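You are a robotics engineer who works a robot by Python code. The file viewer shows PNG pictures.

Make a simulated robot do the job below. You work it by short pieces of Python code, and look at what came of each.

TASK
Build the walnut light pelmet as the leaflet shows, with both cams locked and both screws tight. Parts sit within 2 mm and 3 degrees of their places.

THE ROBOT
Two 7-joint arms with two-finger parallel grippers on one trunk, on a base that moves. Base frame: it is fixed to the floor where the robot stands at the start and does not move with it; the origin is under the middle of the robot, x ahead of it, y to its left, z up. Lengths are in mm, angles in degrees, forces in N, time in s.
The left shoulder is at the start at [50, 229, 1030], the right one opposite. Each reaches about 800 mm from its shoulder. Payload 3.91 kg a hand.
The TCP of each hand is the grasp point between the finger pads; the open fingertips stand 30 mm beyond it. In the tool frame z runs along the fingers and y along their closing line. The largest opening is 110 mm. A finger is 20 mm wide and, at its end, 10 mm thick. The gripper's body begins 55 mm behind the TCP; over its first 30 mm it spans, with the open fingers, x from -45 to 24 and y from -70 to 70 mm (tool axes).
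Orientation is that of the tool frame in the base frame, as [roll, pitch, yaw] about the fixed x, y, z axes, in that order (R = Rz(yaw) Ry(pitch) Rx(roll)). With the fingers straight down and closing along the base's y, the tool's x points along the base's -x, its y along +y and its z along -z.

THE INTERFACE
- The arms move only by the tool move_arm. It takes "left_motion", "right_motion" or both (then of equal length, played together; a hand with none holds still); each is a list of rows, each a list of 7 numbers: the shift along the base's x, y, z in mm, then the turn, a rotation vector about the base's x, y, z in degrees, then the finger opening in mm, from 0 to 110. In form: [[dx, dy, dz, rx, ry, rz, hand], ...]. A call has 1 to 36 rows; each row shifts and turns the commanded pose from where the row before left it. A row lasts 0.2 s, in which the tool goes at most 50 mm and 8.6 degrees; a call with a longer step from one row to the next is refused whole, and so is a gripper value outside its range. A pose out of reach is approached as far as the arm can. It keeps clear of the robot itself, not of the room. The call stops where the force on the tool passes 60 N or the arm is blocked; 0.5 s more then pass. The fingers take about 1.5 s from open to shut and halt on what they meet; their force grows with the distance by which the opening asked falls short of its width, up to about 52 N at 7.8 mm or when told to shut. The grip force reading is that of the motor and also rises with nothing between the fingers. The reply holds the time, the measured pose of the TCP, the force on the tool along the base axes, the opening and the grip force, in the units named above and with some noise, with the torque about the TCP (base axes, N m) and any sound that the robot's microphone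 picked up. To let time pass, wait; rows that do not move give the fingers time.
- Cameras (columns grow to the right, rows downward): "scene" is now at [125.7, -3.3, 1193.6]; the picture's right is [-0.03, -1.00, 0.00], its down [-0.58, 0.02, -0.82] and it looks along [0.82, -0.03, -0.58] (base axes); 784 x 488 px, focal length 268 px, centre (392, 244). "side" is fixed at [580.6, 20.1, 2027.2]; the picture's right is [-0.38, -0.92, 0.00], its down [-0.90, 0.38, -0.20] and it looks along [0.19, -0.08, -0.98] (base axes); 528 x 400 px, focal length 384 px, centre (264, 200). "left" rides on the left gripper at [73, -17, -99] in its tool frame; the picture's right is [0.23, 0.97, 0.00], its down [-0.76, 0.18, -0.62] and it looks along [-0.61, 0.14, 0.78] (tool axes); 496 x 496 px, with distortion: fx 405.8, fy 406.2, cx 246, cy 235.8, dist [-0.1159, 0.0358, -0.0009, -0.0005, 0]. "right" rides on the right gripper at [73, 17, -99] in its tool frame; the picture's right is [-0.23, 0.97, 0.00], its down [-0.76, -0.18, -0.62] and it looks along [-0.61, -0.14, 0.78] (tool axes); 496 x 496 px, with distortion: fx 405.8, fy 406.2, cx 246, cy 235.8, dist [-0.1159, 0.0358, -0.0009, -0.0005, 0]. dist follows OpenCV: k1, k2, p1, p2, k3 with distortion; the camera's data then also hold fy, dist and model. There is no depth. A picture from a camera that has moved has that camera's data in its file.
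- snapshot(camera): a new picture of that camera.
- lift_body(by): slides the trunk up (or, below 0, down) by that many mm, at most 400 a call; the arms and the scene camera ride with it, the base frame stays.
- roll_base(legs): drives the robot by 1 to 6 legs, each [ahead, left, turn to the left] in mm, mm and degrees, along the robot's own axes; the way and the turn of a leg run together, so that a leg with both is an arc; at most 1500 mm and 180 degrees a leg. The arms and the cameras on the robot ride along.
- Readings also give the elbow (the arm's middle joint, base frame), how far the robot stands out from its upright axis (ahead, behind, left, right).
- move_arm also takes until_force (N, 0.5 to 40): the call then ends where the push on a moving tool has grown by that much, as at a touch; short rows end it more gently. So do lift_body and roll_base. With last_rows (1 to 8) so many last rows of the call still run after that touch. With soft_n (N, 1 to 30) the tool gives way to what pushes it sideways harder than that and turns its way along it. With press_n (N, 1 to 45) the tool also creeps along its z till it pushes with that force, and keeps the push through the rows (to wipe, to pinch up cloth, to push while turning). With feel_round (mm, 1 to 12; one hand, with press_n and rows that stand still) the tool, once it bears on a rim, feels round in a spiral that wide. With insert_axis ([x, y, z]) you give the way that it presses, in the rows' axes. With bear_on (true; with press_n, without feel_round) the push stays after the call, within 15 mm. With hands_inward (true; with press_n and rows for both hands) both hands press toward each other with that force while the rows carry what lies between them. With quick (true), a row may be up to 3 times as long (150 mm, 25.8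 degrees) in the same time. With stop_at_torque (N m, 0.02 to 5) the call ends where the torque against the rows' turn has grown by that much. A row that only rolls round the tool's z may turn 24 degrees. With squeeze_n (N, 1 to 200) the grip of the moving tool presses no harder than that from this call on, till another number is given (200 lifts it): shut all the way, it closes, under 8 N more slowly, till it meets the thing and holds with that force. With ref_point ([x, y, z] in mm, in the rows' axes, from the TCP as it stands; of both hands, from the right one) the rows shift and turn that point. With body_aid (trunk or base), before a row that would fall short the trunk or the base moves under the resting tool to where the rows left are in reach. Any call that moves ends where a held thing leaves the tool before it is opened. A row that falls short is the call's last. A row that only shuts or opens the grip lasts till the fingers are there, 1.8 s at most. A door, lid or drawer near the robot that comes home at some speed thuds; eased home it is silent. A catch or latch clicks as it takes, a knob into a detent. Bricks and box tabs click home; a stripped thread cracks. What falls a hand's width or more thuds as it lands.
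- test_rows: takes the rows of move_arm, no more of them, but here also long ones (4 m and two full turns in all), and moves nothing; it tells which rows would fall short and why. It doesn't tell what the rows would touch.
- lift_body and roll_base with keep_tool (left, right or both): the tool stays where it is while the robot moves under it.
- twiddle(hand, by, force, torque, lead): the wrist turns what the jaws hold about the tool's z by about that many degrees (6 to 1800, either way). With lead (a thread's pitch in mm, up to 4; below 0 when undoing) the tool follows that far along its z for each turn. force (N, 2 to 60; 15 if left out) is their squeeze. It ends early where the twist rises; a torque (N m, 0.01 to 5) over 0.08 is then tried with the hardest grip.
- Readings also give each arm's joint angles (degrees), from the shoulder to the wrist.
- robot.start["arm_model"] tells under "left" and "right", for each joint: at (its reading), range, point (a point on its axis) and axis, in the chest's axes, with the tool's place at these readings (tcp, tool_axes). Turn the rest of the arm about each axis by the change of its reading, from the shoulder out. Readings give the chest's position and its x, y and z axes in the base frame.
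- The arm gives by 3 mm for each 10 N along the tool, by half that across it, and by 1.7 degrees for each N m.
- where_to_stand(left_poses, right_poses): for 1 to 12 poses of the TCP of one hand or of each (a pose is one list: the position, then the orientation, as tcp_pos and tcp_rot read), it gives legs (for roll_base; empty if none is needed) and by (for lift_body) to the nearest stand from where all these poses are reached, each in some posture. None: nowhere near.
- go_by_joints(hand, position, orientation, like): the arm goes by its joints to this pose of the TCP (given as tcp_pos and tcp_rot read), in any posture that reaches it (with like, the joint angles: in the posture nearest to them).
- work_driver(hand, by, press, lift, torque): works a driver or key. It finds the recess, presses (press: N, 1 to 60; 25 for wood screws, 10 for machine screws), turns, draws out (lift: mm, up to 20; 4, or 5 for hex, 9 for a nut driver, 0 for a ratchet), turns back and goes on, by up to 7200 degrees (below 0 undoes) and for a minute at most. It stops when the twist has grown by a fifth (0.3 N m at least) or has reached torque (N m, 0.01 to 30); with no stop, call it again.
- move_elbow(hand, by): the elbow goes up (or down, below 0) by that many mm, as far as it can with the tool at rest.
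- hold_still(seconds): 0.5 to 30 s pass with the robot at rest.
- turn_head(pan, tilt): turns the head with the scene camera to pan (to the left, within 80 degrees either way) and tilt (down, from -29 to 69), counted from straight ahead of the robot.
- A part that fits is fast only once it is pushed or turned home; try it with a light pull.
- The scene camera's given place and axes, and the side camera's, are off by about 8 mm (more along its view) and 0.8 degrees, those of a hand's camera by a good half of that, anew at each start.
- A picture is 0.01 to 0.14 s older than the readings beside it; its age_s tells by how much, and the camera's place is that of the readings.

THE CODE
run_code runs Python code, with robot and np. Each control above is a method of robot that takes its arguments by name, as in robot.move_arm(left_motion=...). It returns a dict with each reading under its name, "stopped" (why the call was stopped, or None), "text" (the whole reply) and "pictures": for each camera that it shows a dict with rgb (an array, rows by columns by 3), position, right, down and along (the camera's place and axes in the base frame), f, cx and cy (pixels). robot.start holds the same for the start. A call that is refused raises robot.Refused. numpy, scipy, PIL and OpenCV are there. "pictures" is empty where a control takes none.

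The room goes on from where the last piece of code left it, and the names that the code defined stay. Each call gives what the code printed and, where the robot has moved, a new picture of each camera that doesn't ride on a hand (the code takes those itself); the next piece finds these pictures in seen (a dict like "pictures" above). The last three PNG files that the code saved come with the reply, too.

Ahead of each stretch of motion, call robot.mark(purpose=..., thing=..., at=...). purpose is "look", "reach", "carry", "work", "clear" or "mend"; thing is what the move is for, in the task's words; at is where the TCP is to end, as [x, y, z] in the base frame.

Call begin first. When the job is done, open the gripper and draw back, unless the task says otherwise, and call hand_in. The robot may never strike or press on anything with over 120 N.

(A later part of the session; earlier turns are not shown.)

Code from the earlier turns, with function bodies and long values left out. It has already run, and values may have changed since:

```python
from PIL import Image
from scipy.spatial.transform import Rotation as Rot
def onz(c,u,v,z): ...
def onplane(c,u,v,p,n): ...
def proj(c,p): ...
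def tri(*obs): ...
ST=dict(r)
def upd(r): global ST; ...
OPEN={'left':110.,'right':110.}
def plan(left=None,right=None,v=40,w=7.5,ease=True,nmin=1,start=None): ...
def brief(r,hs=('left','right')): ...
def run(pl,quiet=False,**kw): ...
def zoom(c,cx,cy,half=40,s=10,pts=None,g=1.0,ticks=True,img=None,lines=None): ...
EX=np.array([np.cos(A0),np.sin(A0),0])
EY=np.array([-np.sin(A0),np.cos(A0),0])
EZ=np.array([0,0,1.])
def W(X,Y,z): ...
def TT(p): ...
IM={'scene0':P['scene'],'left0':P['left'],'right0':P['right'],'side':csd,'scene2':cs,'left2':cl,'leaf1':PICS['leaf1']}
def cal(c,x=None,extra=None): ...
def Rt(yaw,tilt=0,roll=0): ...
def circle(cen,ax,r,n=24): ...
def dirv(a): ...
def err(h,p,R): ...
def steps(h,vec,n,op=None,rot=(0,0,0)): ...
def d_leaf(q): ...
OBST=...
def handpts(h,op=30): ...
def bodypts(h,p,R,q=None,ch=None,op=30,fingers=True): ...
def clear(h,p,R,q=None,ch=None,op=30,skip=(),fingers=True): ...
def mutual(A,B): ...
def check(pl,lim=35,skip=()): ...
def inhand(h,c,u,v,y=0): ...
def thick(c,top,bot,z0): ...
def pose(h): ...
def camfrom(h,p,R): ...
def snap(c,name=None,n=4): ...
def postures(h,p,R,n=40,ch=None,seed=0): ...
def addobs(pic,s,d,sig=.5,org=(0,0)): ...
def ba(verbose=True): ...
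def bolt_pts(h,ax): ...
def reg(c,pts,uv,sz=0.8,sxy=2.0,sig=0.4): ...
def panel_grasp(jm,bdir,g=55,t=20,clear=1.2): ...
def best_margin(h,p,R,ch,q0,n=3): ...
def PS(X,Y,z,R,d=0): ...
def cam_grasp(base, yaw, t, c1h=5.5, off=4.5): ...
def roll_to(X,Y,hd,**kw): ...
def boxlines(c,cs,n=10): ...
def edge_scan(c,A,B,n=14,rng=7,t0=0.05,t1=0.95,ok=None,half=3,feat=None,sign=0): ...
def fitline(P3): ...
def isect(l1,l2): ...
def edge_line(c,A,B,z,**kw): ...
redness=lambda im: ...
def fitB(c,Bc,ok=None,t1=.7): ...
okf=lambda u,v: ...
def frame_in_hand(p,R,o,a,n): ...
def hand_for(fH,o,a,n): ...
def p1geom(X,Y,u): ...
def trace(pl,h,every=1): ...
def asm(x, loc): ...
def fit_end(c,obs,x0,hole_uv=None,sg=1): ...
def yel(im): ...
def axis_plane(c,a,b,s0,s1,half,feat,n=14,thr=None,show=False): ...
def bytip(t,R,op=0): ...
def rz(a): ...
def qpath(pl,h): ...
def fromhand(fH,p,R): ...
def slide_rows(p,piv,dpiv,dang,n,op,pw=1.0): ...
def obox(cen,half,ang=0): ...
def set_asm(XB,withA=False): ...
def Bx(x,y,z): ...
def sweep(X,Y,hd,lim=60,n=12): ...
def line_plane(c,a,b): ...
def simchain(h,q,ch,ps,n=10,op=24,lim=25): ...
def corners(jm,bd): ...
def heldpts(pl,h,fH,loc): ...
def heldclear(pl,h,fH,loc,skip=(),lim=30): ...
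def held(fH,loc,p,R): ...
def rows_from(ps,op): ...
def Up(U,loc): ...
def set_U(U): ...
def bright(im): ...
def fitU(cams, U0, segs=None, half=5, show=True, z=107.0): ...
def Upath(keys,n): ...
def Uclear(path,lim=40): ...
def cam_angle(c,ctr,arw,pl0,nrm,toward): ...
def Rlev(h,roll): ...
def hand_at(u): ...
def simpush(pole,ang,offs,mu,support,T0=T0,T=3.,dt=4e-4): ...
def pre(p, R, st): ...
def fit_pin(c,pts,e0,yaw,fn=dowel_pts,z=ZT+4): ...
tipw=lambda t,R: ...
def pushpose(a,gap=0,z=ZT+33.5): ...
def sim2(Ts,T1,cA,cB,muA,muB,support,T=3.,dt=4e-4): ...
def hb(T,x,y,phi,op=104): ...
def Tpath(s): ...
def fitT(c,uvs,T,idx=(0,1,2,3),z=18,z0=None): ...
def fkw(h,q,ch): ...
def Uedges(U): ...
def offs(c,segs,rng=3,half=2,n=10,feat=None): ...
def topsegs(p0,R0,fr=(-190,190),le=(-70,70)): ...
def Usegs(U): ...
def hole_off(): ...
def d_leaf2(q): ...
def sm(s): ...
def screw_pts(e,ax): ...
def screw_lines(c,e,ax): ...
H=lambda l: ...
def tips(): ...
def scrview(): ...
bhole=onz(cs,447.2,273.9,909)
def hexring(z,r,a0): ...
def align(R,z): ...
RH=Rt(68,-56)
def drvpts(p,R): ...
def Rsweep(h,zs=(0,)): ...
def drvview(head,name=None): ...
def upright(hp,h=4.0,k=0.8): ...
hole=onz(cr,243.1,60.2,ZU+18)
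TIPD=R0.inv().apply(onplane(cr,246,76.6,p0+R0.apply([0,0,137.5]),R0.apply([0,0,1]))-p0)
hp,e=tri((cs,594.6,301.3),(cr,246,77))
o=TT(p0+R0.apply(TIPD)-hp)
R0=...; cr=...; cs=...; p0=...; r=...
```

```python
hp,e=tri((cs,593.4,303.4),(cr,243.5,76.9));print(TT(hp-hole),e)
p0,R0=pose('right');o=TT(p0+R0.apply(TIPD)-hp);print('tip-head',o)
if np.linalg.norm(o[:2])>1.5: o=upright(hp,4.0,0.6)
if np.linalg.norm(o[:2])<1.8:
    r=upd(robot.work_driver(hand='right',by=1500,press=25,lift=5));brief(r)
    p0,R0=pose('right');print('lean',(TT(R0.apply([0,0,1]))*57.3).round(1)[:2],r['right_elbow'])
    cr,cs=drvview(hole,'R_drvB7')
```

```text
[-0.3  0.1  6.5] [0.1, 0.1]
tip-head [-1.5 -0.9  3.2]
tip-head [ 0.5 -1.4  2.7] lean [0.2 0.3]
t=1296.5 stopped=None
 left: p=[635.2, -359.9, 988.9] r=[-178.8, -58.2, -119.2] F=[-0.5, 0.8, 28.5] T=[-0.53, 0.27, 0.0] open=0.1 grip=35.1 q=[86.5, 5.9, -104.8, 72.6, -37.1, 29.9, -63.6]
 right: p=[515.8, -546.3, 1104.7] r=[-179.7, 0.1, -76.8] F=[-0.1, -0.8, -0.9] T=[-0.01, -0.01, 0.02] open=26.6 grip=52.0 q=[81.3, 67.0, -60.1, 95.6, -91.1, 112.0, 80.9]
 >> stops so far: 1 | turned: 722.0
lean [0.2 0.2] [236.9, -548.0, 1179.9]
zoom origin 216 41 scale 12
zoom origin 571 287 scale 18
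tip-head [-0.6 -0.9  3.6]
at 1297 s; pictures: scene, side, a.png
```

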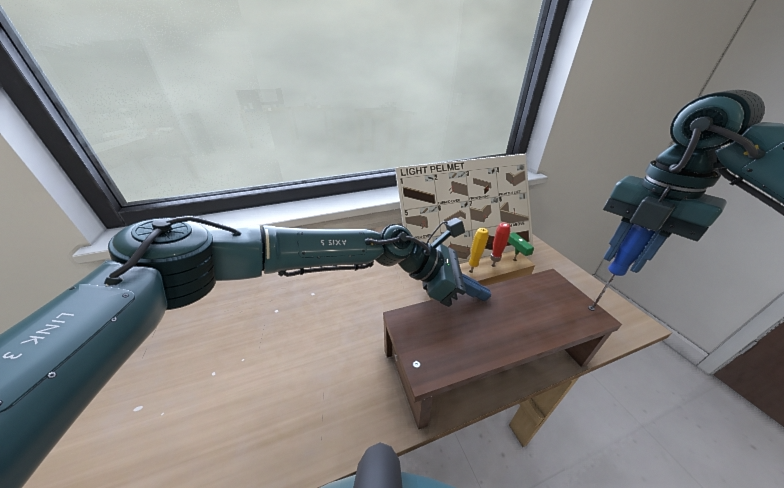

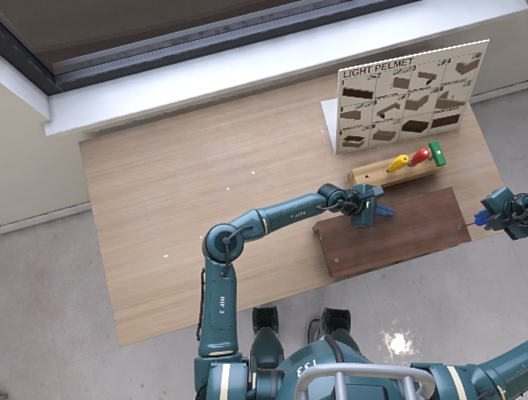

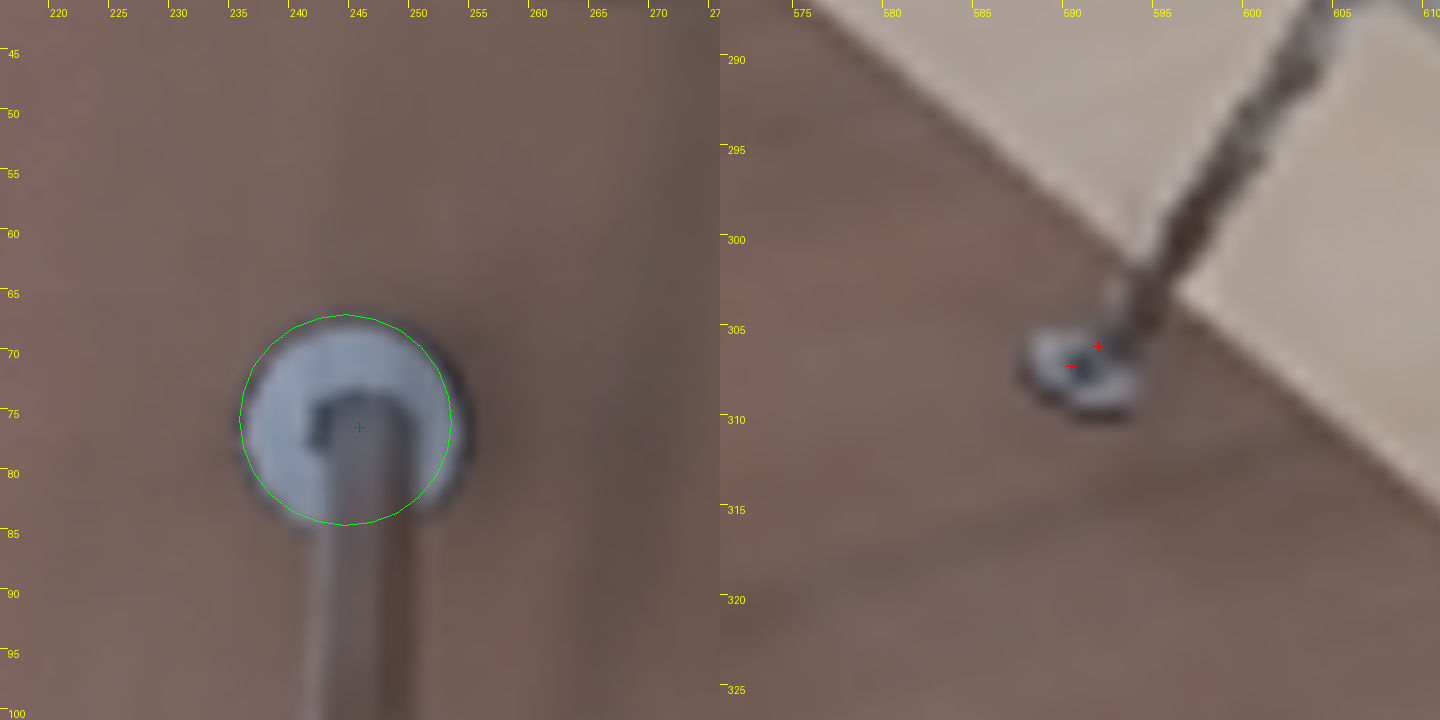

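```python
hp,e=tri((cs,591.2,307.4),(cr,245.2,76.5));print(TT(hp-hole),e)
p0,R0=pose('right');o=TT(p0+R0.apply(TIPD)-hp);print('tip-head',o)
r=upd(robot.work_driver(hand='right',by=240,press=25,lift=5));brief(r)
p0,R0=pose('right');print('lean',(TT(R0.apply([0,0,1]))*57.3).round(1)[:2],r['right_elbow'])
cr,cs=drvview(hole,'R_drvB8')
```

```text
[-0.5 -0.2  0.8] [0.3, 0.3]
tip-head [-0.1 -0.8  2.8]
t=1308.2 stopped=the twist has grown
 left: p=[635.1, -359.9, 988.9] r=[-178.8, -58.2, -119.2] F=[-0.2, -0.5, 26.8] T=[-0.52, 0.23, 0.02] open=0.1 grip=35.2 q=[86.5, 5.8, -104.8, 72.6, -37.1, 29.9, -63.6]
 right: p=[513.3, -547.2, 1098.7] r=[-179.2, -0.8, -48.0] F=[0.0, -0.6, 2.2] T=[0.06, 0.0, -0.09] open=28.7 grip=52.0 q=[79.3, 67.9, -59.0, 97.0, -91.8, 110.3, 52.1]
 >> stops so far: 1 | turned: 142.0 | stopped: the twist has grown
lean [ 1.1 -0. ] [230.3, -546.9, 1178.5]
zoom origin 216 41 scale 12
zoom origin 571 287 scale 18
tip-head [-0.3 -1.4 -3.2]
at 1308 s; pictures: scene, side, a.png
```

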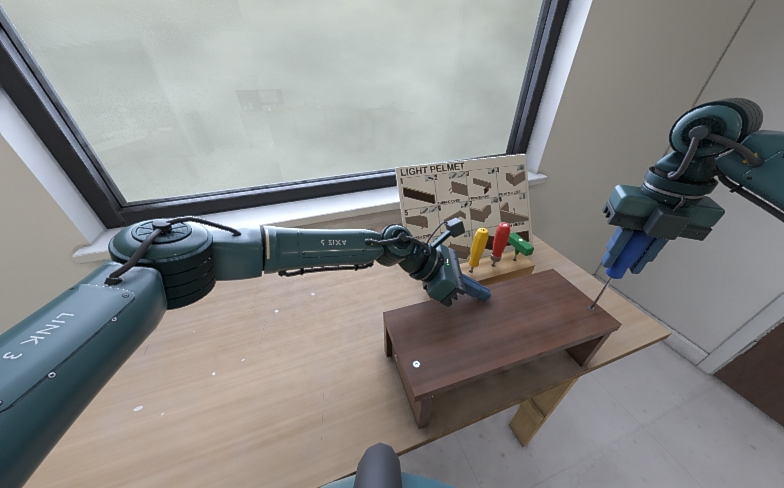

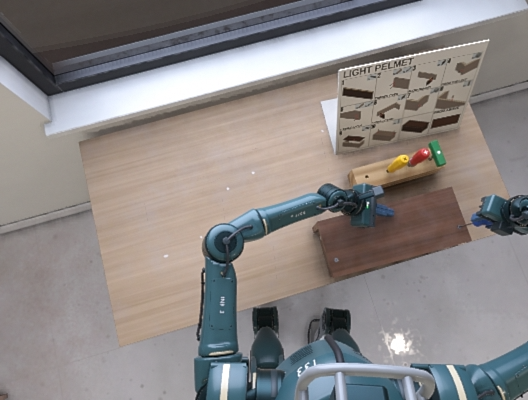

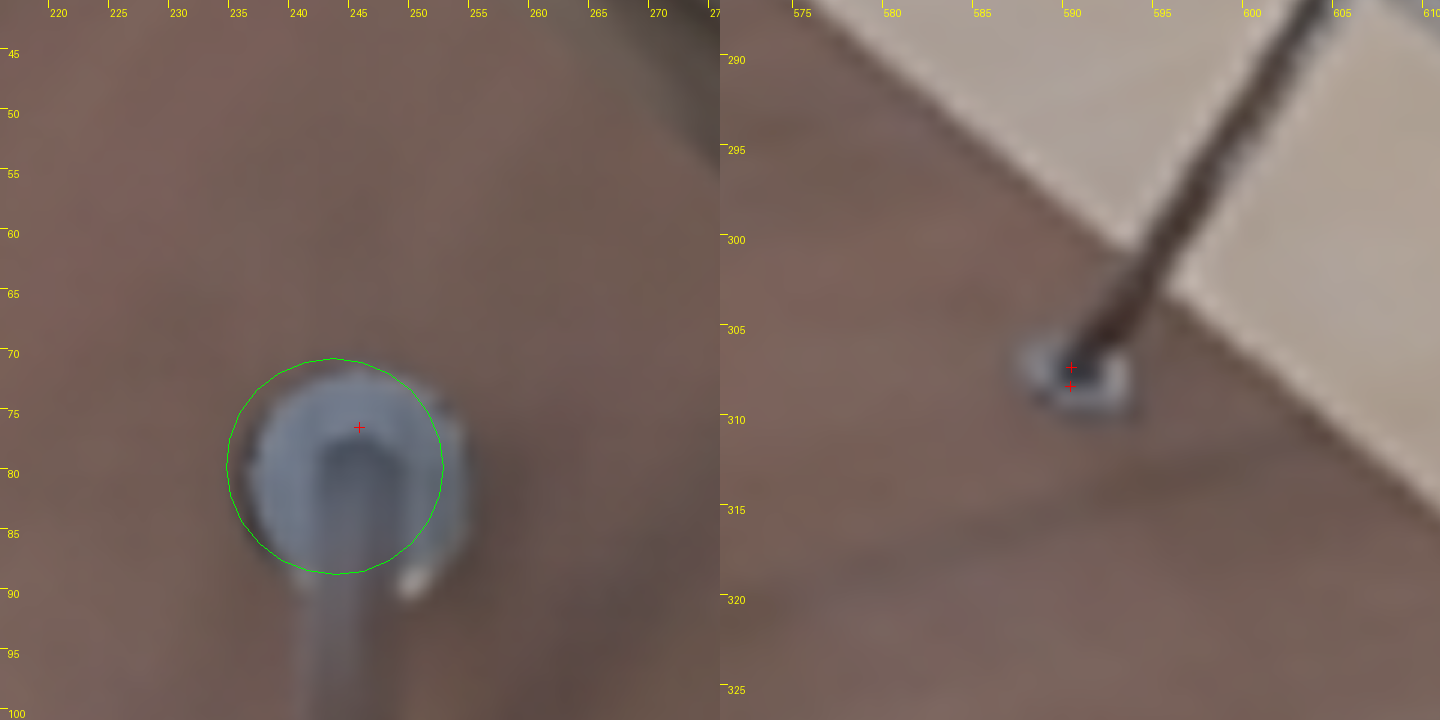

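```python
hp,e=tri((cs,590.8,307.8),(cr,245.7,81));print('head B over top',TT(hp-hole),e)
OBST.pop('scrB',None)
bhole=(bhole+onz(cal(IM['R_blue4']),247.4,40.6,909))/2;print(TT(bhole))
p0,R0=pose('right');pL,RL=pose('left');Rr=Rt(95,0);TIPD=np.array([-3.,-1.2,137.5])
prk=bhole+22*EZ-Rr.apply(TIPD)
wpR=[(p0-R0.apply([0,0,1])*28,R0,0),(W(640,-420,1140),Rt(122,0),0),(W(755,-315,1125),Rt(99,0),0),(prk+18*EZ,Rr,0),(prk,Rr,0)]
wpL=[(pL+45*EZ+dirv(68)*10,RH,0),(W(730,-60,1050),Rt(75,-50),20),(W(735,70,1060),Rt(78,-42),40),(W(735,100,1060),Rt(80,-40),46)]
pl=plan(left=wpL,right=wpR,v=36,w=7);pl['left_motion'][0][2]+=8
check(pl,60);print(qpath(pl,'left'),qpath(pl,'right'));heldclear(pl,'right',(np.zeros(3),Rot.identity()),np.array([TIPD,[0,0,100],[0,0,50]]),lim=60);tt=robot.test_rows(**pl)['text'];print(tt)
```

```text
head B over top [-1.   0.  -0.2] [0.2, 0.2]
[ 790.3 -299.8  909. ]
14 rows; near: {('left', 'front'): (38, 1), ('left', 'top'): (19, 1), ('right', 'yel'): (39, 14)} end q {'left': [119, 67, -121, 111, -49, 55, -55], 'right': [88, 20, -72, 57, -101, 104, 104]}
{'err': np.float64(0.0), 'minq6': 30, 'maxstep': 6, 'margin': 26, 'end': [119, 67, -121, 111, -49, 55, -55]} {'err': np.float64(0.0), 'minq6': 104, 'maxstep': 8, 'margin': 0, 'end': [88, 20, -72, 57, -101, 104, 104]}
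held {'rack': (21, 14), 'yel': (44, 11), 'front': (49, 8), 'B': (24, 1), 'top': (6, 1)}
every row is in reach
at 1308 s; pictures: scene, side
```

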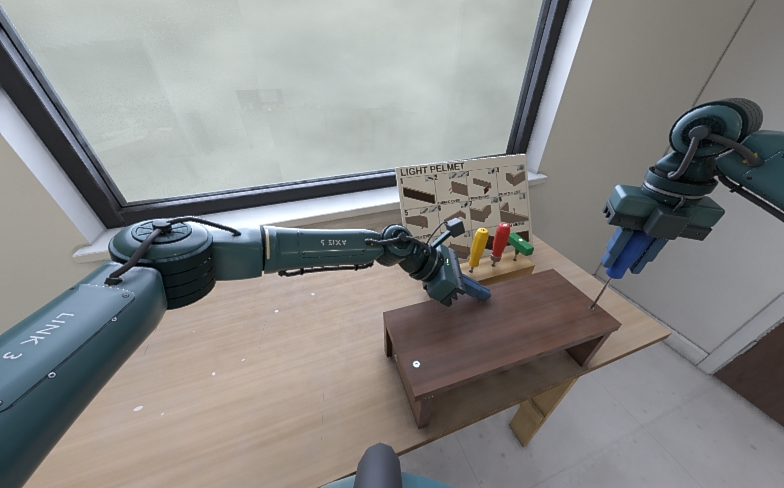

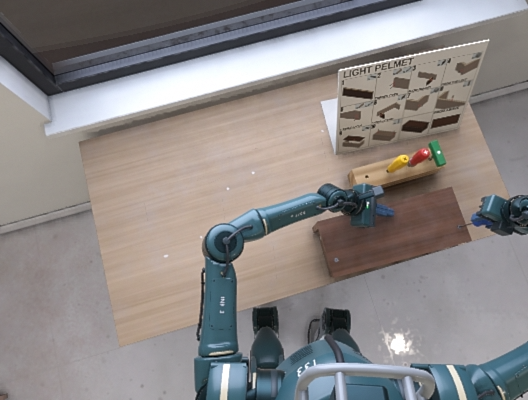

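```python
robot.mark(purpose='carry',thing='hex screwdriver',at=[float(x) for x in bhole-62*EZ-Rr.apply(TIPD)])
r=upd(robot.move_arm(right_motion=steps('right',-R0.apply([0,0,1])*18,2,0)));brief(r)
crB=cal(snap('right','R_doneB',8));p0,R0=pose('right')
wpR[0]=(p0+14*EZ,R0,0)
pl=plan(left=wpL,right=wpR,v=36,w=7);pl['left_motion'][0][2]+=8
r=run(pl);err('right',prk,Rr)
cr=cal(snap('right','R_ret1',8));cs=cal(snap('scene','S_ret1',10));p0,R0=pose('right');tip=p0+R0.apply(TIPD);us=proj(cs,bhole)
Image.fromarray(np.hstack([zoom(crB,246,72,24,15,g=.9),zoom(cr,246,70,24,15,g=.9,pts=[proj(cr,tip)],lines=[proj(cr,circle(bhole,EZ,5))])])).save('a.png')
Image.fromarray(zoom(cs,us[0]+5,us[1]-25,(30,40),12,g=.9,pts=[proj(cs,tip),us])).save('b.png')
Image.fromarray(zoom(cr,248,180,(170,180),2.6,g=.9)).save('c.png')
```

```text
t=1309.1 stopped=None
 left: p=[635.1, -359.9, 988.8] r=[-178.8, -58.2, -119.2] F=[-0.9, 0.6, 29.2] T=[-0.48, 0.23, 0.01] open=0.1 grip=34.9 q=[86.5, 5.8, -104.8, 72.6, -37.1, 29.9, -63.6]
 right: p=[514.4, -545.0, 1114.7] r=[-179.2, -1.0, -48.3] F=[-0.2, 0.2, -0.2] T=[0.01, -0.02, -0.01] open=28.7 grip=51.9 q=[82.9, 67.4, -60.5, 96.1, -90.5, 112.1, 52.7]
 >> right joints allow a turn about the tool's z of: [120.0, -220.0] | stops so far: 1
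t=1313.4 stopped=None
 left: p=[739.9, 17.0, 1051.6] r=[179.3, -38.2, -106.3] F=[0.2, 0.5, -0.7] T=[0.0, 0.0, -0.03] open=45.7 grip=0.0 q=[118.1, 66.9, -122.5, 111.9, -51.4, 54.5, -54.4]
 right: p=[749.9, -389.0, 1069.0] r=[179.9, 0.2, -91.4] F=[-0.7, -0.1, -1.3] T=[0.0, 0.02, -0.03] open=28.7 grip=51.8 q=[96.3, 21.1, -88.8, 57.9, -86.6, 96.1, 105.1]
 >> left joints allow a turn about the tool's z of: [120.0, -230.0] | right joints allow a turn about the tool's z of: [60.0, -270.0] | stops so far: 1
right err T [-0.93, 1.26, 0.44] rot [0.2, 0.13, 0.13]
zoom origin 222 48 scale 15
zoom origin 222 46 scale 15
zoom origin 422 213 scale 12
zoom origin 78 0 scale 2.6
at 1313 s; pictures: scene, side, a.png, b.png, c.png
```

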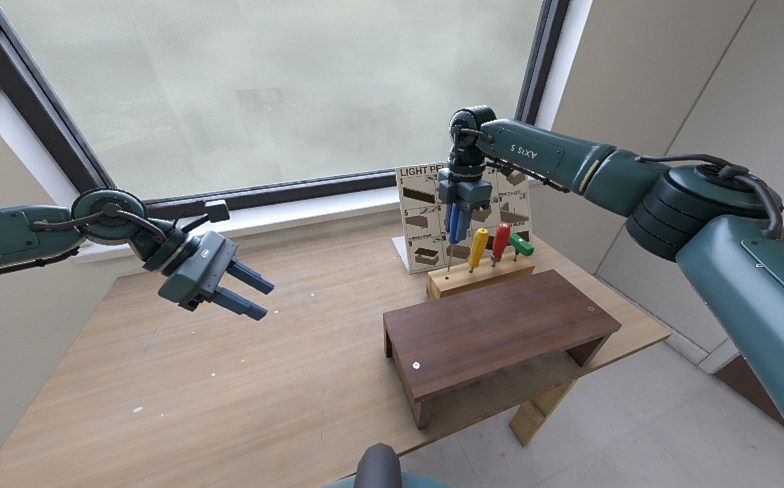

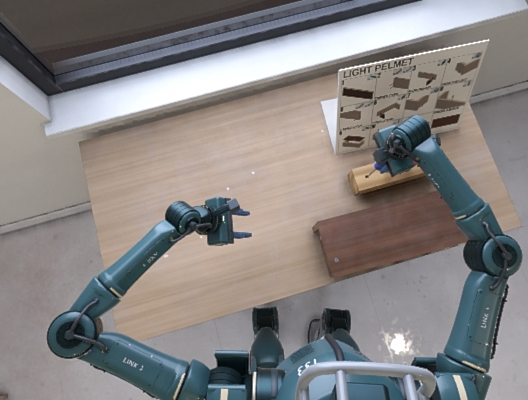

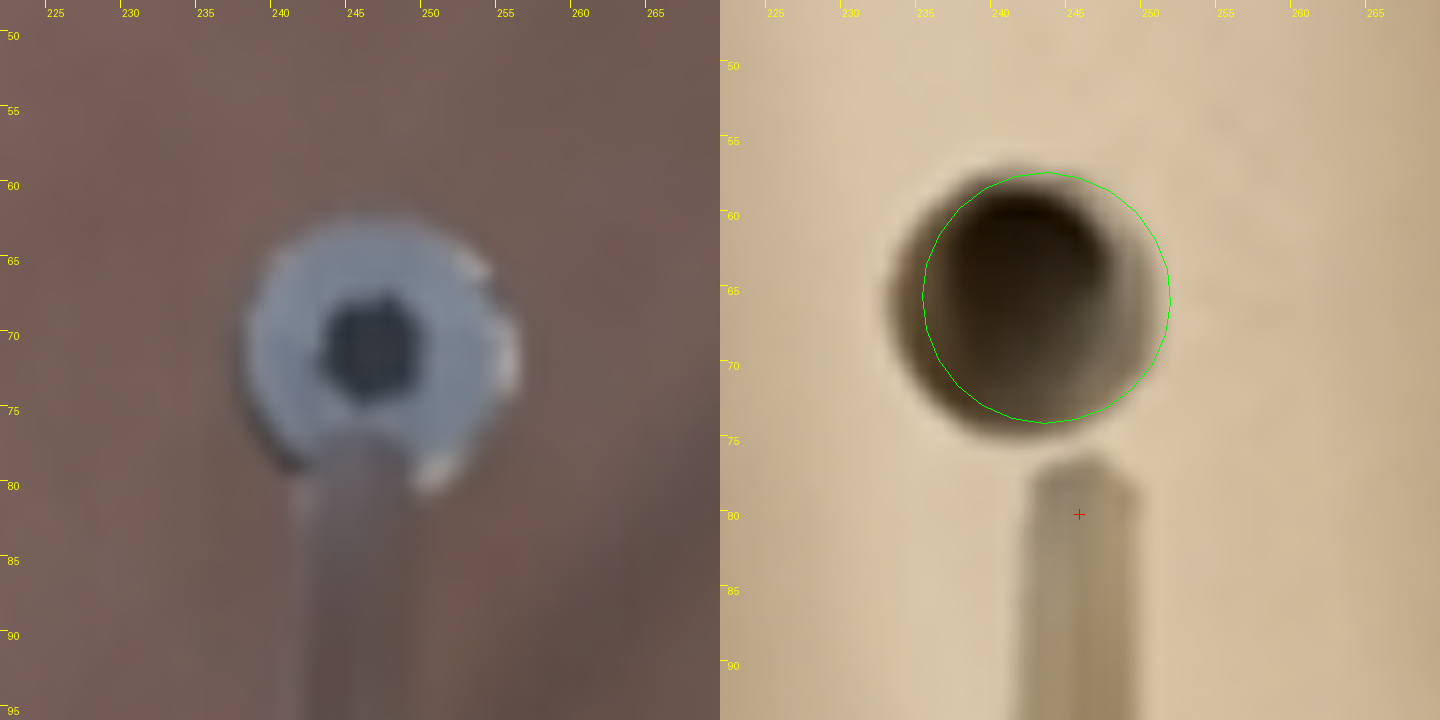

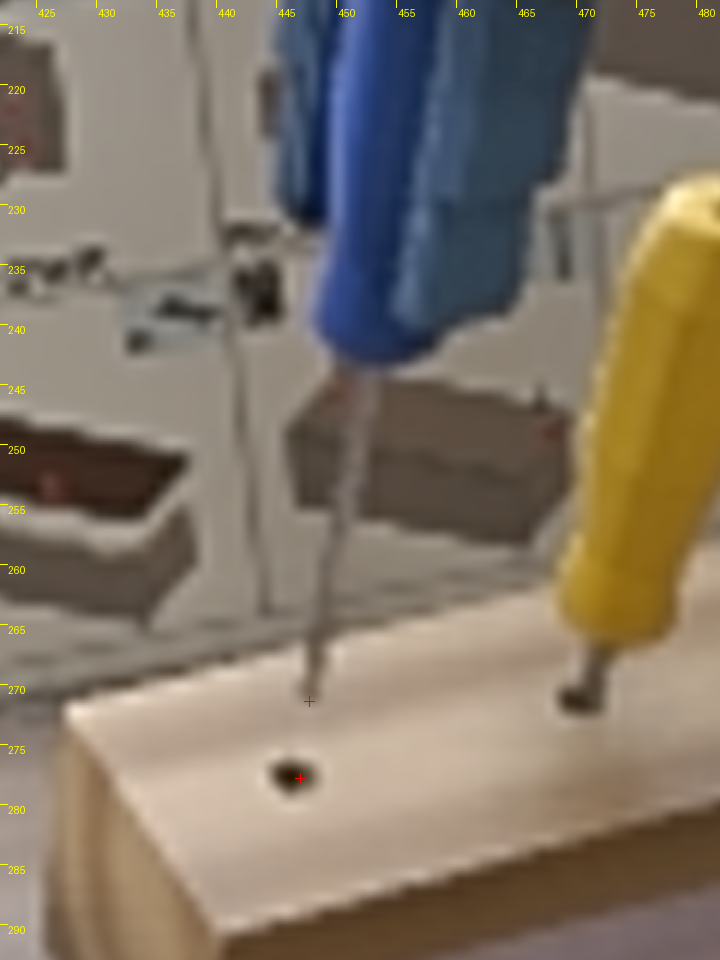

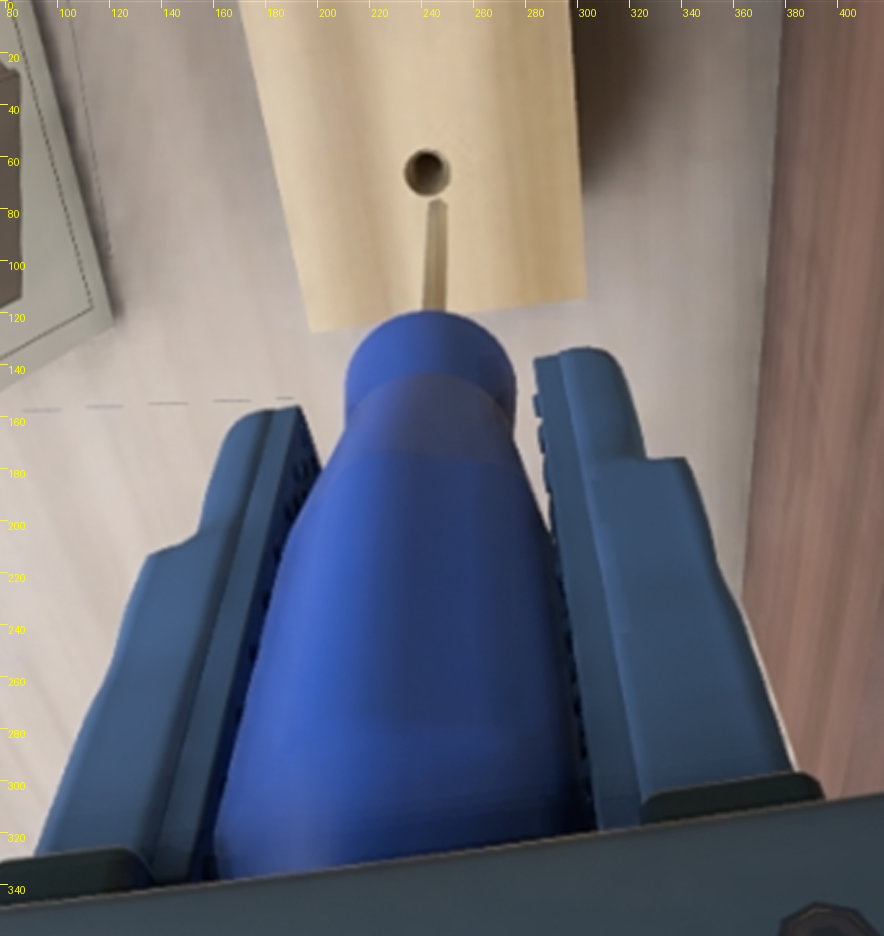

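```python
bh=onz(cr,242,66.2,909);d=bh-tip;print(TT(bh),TT(d))
rows=steps('right',[d[0]*.8,d[1]*.8,-12],2,0)+steps('right',[0,0,-58],4,0)
r=upd(robot.move_arm(right_motion=rows));brief(r,['right']);p0,R0=pose('right');print(TT(p0+R0.apply(TIPD)-bh))
if not r['stopped'] and abs(r['right_ft_force'][2])<5:
    r=upd(robot.move_arm(right_motion=steps('right',[0,0,-22],6,0),until_force=4));brief(r,['right']);p0,R0=pose('right');print(TT(p0+R0.apply(TIPD)-bh))
```

```text
[ 791.4 -299.8  909. ] [  2.4  -1.7 -22.5]
t=1315.3 stopped=stopped in row 6 (right hand): the force on the tool passed its limit at 63 N (the readings are from after the stop); the commanded pose is now the measured one
 right: p=[756.8, -390.3, 1040.2] r=[-179.4, 0.1, -90.8] F=[0.0, 1.5, 5.2] T=[-0.01, -0.04, 0.02] open=28.0 grip=52.0 q=[93.7, 20.7, -88.4, 57.1, -88.6, 93.7, 103.9]
 >> right joints allow a turn about the tool's z of: [60.0, -270.0] | stops so far: 2, the hardest at 63 N | stopped in row 6 (right hand): the force on the tool passed its limit at 63 N (the readings are from after the stop); the commanded pose is now the measured one
[ 7.1  0.9 -6.1]
at 1316 s; hardest force stop 63 N; pictures: scene, side
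```

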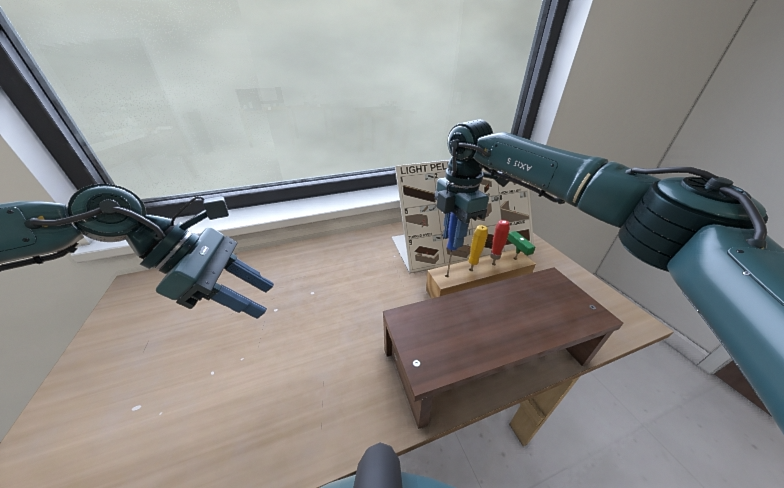

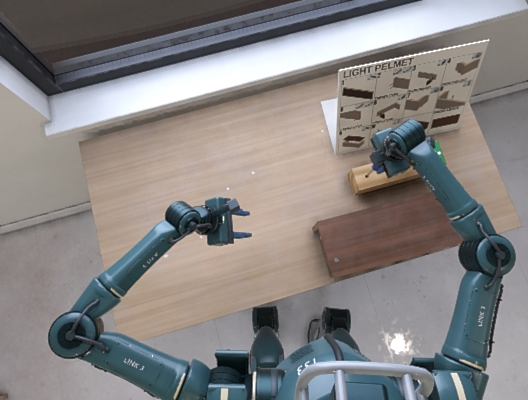

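```python
cr=cal(snap('right','R_ret2',8));cs=cal(snap('scene','S_ret2',10));sd=cal(snap('side','T_ret2',10));p0,R0=pose('right');tip=p0+R0.apply(TIPD);us=proj(cs,bh)
Image.fromarray(zoom(cr,246,78,28,15,g=.9,pts=[proj(cr,tip)],lines=[proj(cr,circle(bh,EZ,5.5))])).save('a.png')
Image.fromarray(zoom(cs,us[0]+5,us[1]-25,(30,40),12,g=.9,pts=[proj(cs,tip),us])).save('b.png')
Image.fromarray(np.hstack([zoom(cal(IM['R_ret1']),248,180,(110,180),2.6,g=.9),zoom(cr,248,180,(110,180),2.6,g=.9)])).save('c.png')
```

```text
zoom origin 218 50 scale 15
zoom origin 422 211 scale 12
zoom origin 138 0 scale 2.6
zoom origin 138 0 scale 2.6
at 1316 s; pictures: a.png, b.png, c.png
```

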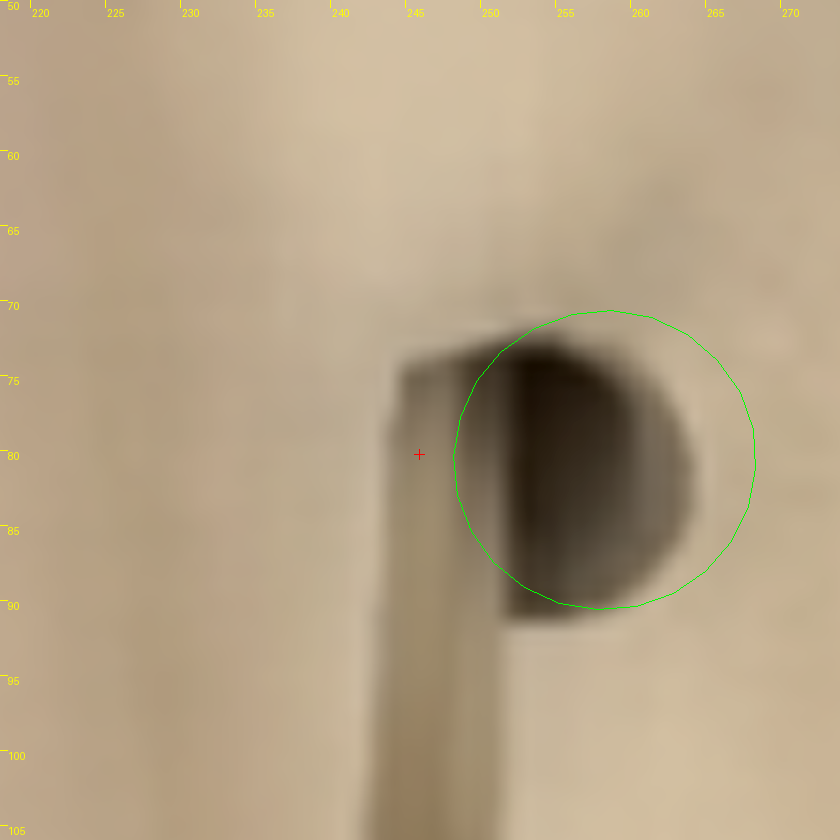

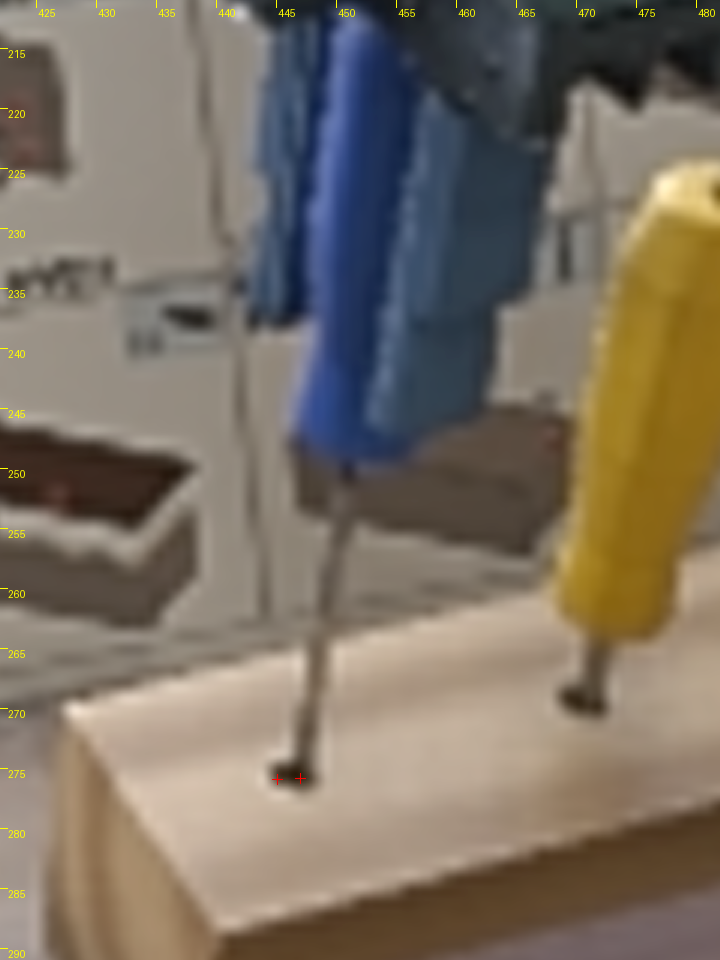

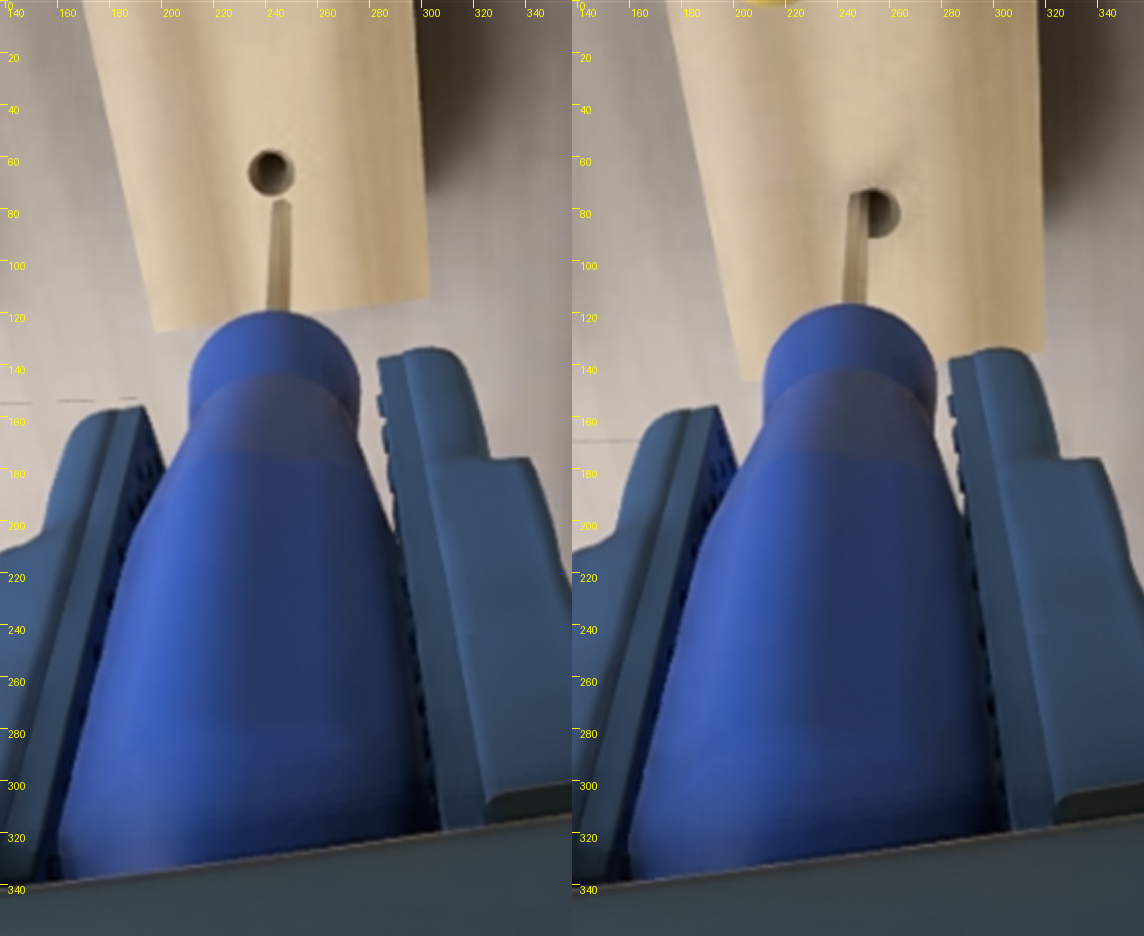

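```python
TIPD=R0.inv().apply(onplane(cr,248,77,p0+R0.apply([0,0,134]),R0.apply([0,0,1]))-p0);print(TIPD)
bh=onz(cr,254.7,82,909);d=bh-(p0+R0.apply(TIPD));print(TT(bh),TT(d))
robot.mark(purpose='mend',thing='hex screwdriver',at=[float(x) for x in bh-62*EZ-R0.apply(TIPD)])
r=upd(robot.move_arm(right_motion=steps('right',[0,0,7],1,0)+steps('right',[d[0]*.6,d[1]*.6,1],2,0)));brief(r,['right'])
cr=cal(snap('right','R_ret3',8));p0,R0=pose('right');tip=p0+R0.apply(TIPD);print(TT(tip-bh))
Image.fromarray(zoom(cr,246,78,28,15,g=.9,pts=[proj(cr,tip)],lines=[proj(cr,circle(bh,EZ,5.5))])).save('a.png')
```

```text
[ -0.4   0.6 134. ]
[ 793.4 -299.3  909. ] [-3.5  2.3  2.6]
t=1316.7 stopped=None
 right: p=[754.1, -390.6, 1044.1] r=[-179.2, 0.0, -91.2] F=[0.3, 0.5, -0.8] T=[0.09, -0.02, 0.0] open=27.9 grip=51.7 q=[94.5, 21.1, -87.9, 57.9, -88.6, 94.6, 104.6]
 >> right joints allow a turn about the tool's z of: [60.0, -270.0] | stops so far: 2, the hardest at 63 N
[ 0.8 -2.5  1.4]
zoom origin 218 50 scale 15
at 1317 s; pictures: scene, side, a.png
```

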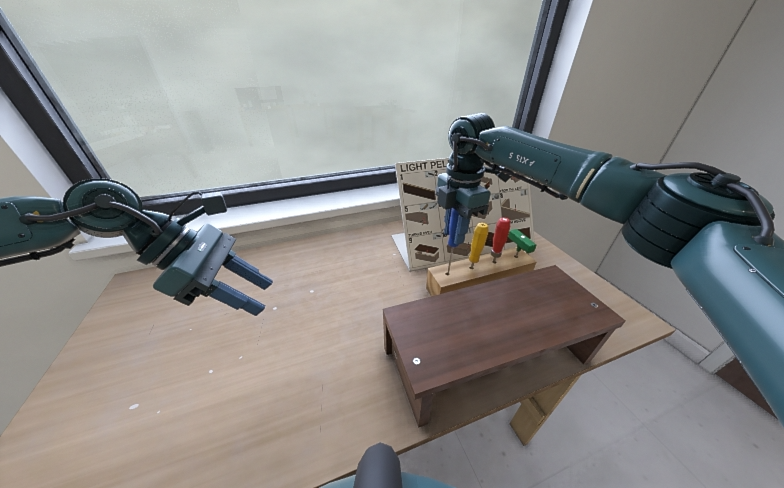

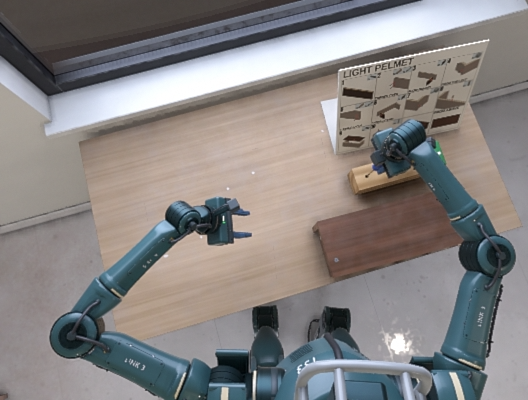

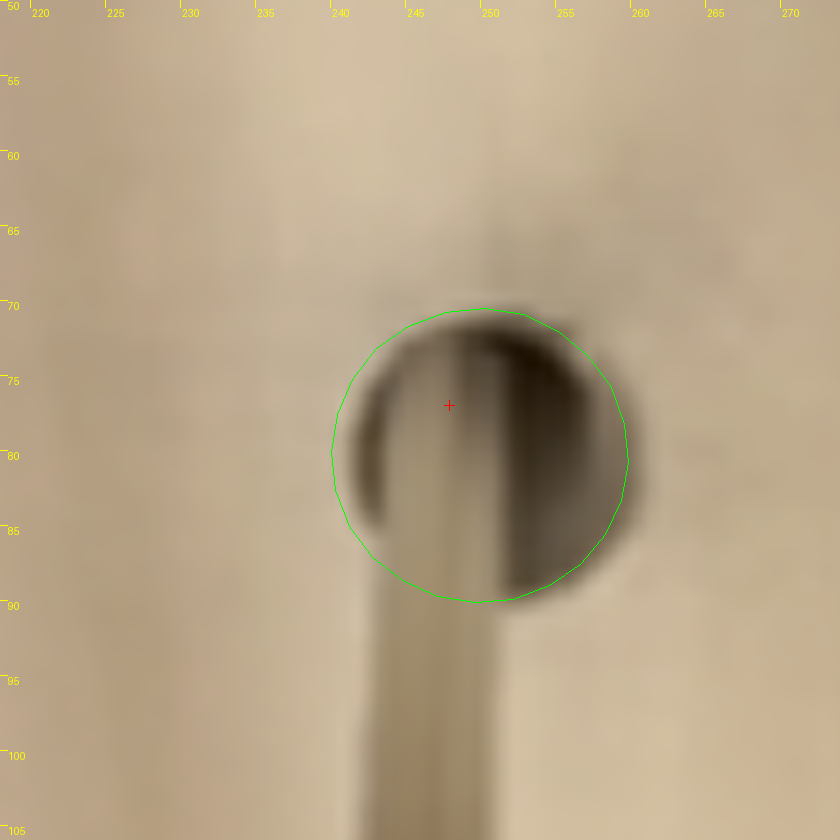

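```python
print(OPEN)
p,R=pose('right'); print(p, TT(p), R)
```

```text
{'left': 46.0, 'right': 0.0}
[ 753.7 -390.1 1044.4] [ 793.  -302.3 1044.4] Rotation.from_matrix(array([[-0., -1.,  0.],
                            [-1.,  0., -0.],
                            [ 0., -0., -1.]]))
at 1317 s; pictures: none, as the robot has not moved
```

```python
c=snap('right','rb0')
print(c.keys())
p,R=pose('right')
tip=p+R.apply(TIPD); print(TIPD,TT(tip),bh, TT(bh))
print(proj(c,tip),proj(c,bh))
Image.fromarray(c['rgb']).save('a.png')
Image.fromarray(zoom(c,250,80,half=30,s=14,g=0.8)).save('b.png')
print(ST['text'])
print(EX,EY,W(1,0,0))
```

```text
dict_keys(['position', 'right', 'down', 'along', 'f', 'cx', 'cy', 'fy', 'dist', 'model', 'age_s', 'rgb', 'kind'])
[ -0.4   0.6 134. ] [ 794.2 -301.8  910.4] [ 754.4 -387.2  909. ] [ 793.4 -299.3  909. ]
[247.2  84.7] [249.1  87.9]
zoom origin 220 50 scale 14
t: 1316.7
left_tcp_pos: [740.2, 17.7, 1051.2]
left_tcp_rot: [179.3, -38.2, -106.3]
left_ft_force: [-0.7, -0.1, 0.1]
left_wrist_torque: [0.01, -0.01, 0.03]
left_opening: 45.7
left_finger_force: 0.1
left_joint angles: [118.5, 67.2, -120.8, 111.7, -51.1, 56.3, -53.3]
left_elbow: [630.0, 388.1, 1238.6]
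right_tcp_pos: [754.1, -390.6, 1044.1]
right_tcp_rot: [-179.2, 0.0, -91.2]
right_ft_force: [0.3, 0.5, -0.8]
right_wrist_torque: [0.09, -0.02, 0.0]
right_opening: 27.9
right_finger_force: 51.7
right_joint angles: [94.5, 21.1, -87.9, 57.9, -88.6, 94.6, 104.6]
right_elbow: [456.0, -441.9, 1206.0]
right joints allow a turn about the tool's z of: [60.0, -270.0]
trunk travel left (down, up): [-401.0, 102.0]
robot x, y, heading: [268.6, -7.9, -23.7]
stands out: [659.0, 295.0, 577.0, 385.0]
chest position: [268.1, -6.3, 1182.1]
chest axes: [[0.9175, -0.3978, 0.0], [0.3978, 0.9175, -0.0001], [0.0, 0.0001, 1.0]]
head pan, tilt: [-1.9, 35.3]
stops so far: 2, the hardest at 63 N
[ 1.  -0.1  0. ] [0.1 1.  0. ] [ 1.  -0.1  0. ]
at 1317 s; pictures: a.png, b.png
```

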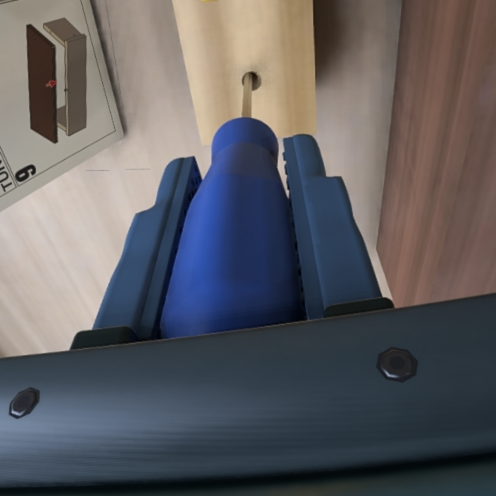

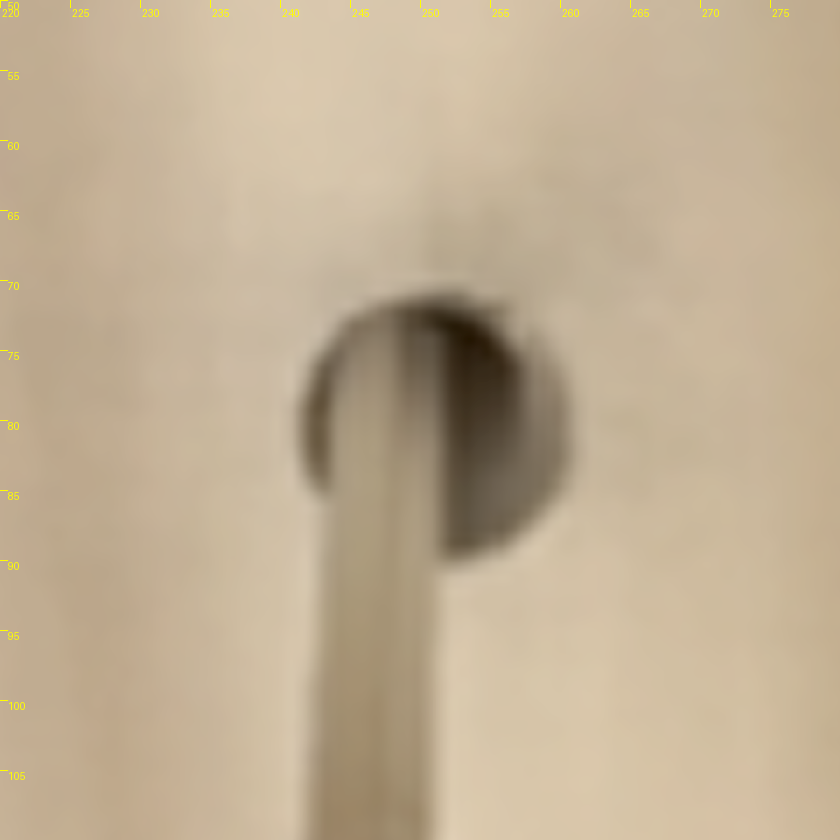

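```python
robot.mark(purpose='carry',thing='blue hex driver back into the rack',at=[752.5,-389,982])
rows=steps('right',W(-1.8,1.5,-1),2)+steps('right',W(0,0,-25),8)
r=upd(robot.move_arm(right_motion=rows,until_force=5));brief(r,['right'])
c=snap('right','rb1')
print(TT(pose('right')[0]))
Image.fromarray(c['rgb']).save('a.png')
Image.fromarray(zoom(c,250,110,half=50,s=8,g=0.8)).save('b.png')
```

```text
t=1319.1 stopped=None
 right: p=[753.1, -388.5, 1017.7] r=[-179.4, 0.2, -91.0] F=[0.2, 0.7, 0.0] T=[0.1, -0.01, 0.02] open=27.9 grip=51.8 q=[92.2, 21.8, -88.6, 59.5, -89.5, 92.2, 105.4]
 >> right joints allow a turn about the tool's z of: [60.0, -270.0] | stops so far: 2, the hardest at 63 N
[ 791.5 -300.4 1017.6]
zoom origin 200 60 scale 8
at 1319 s; pictures: scene, side, a.png, b.png
```

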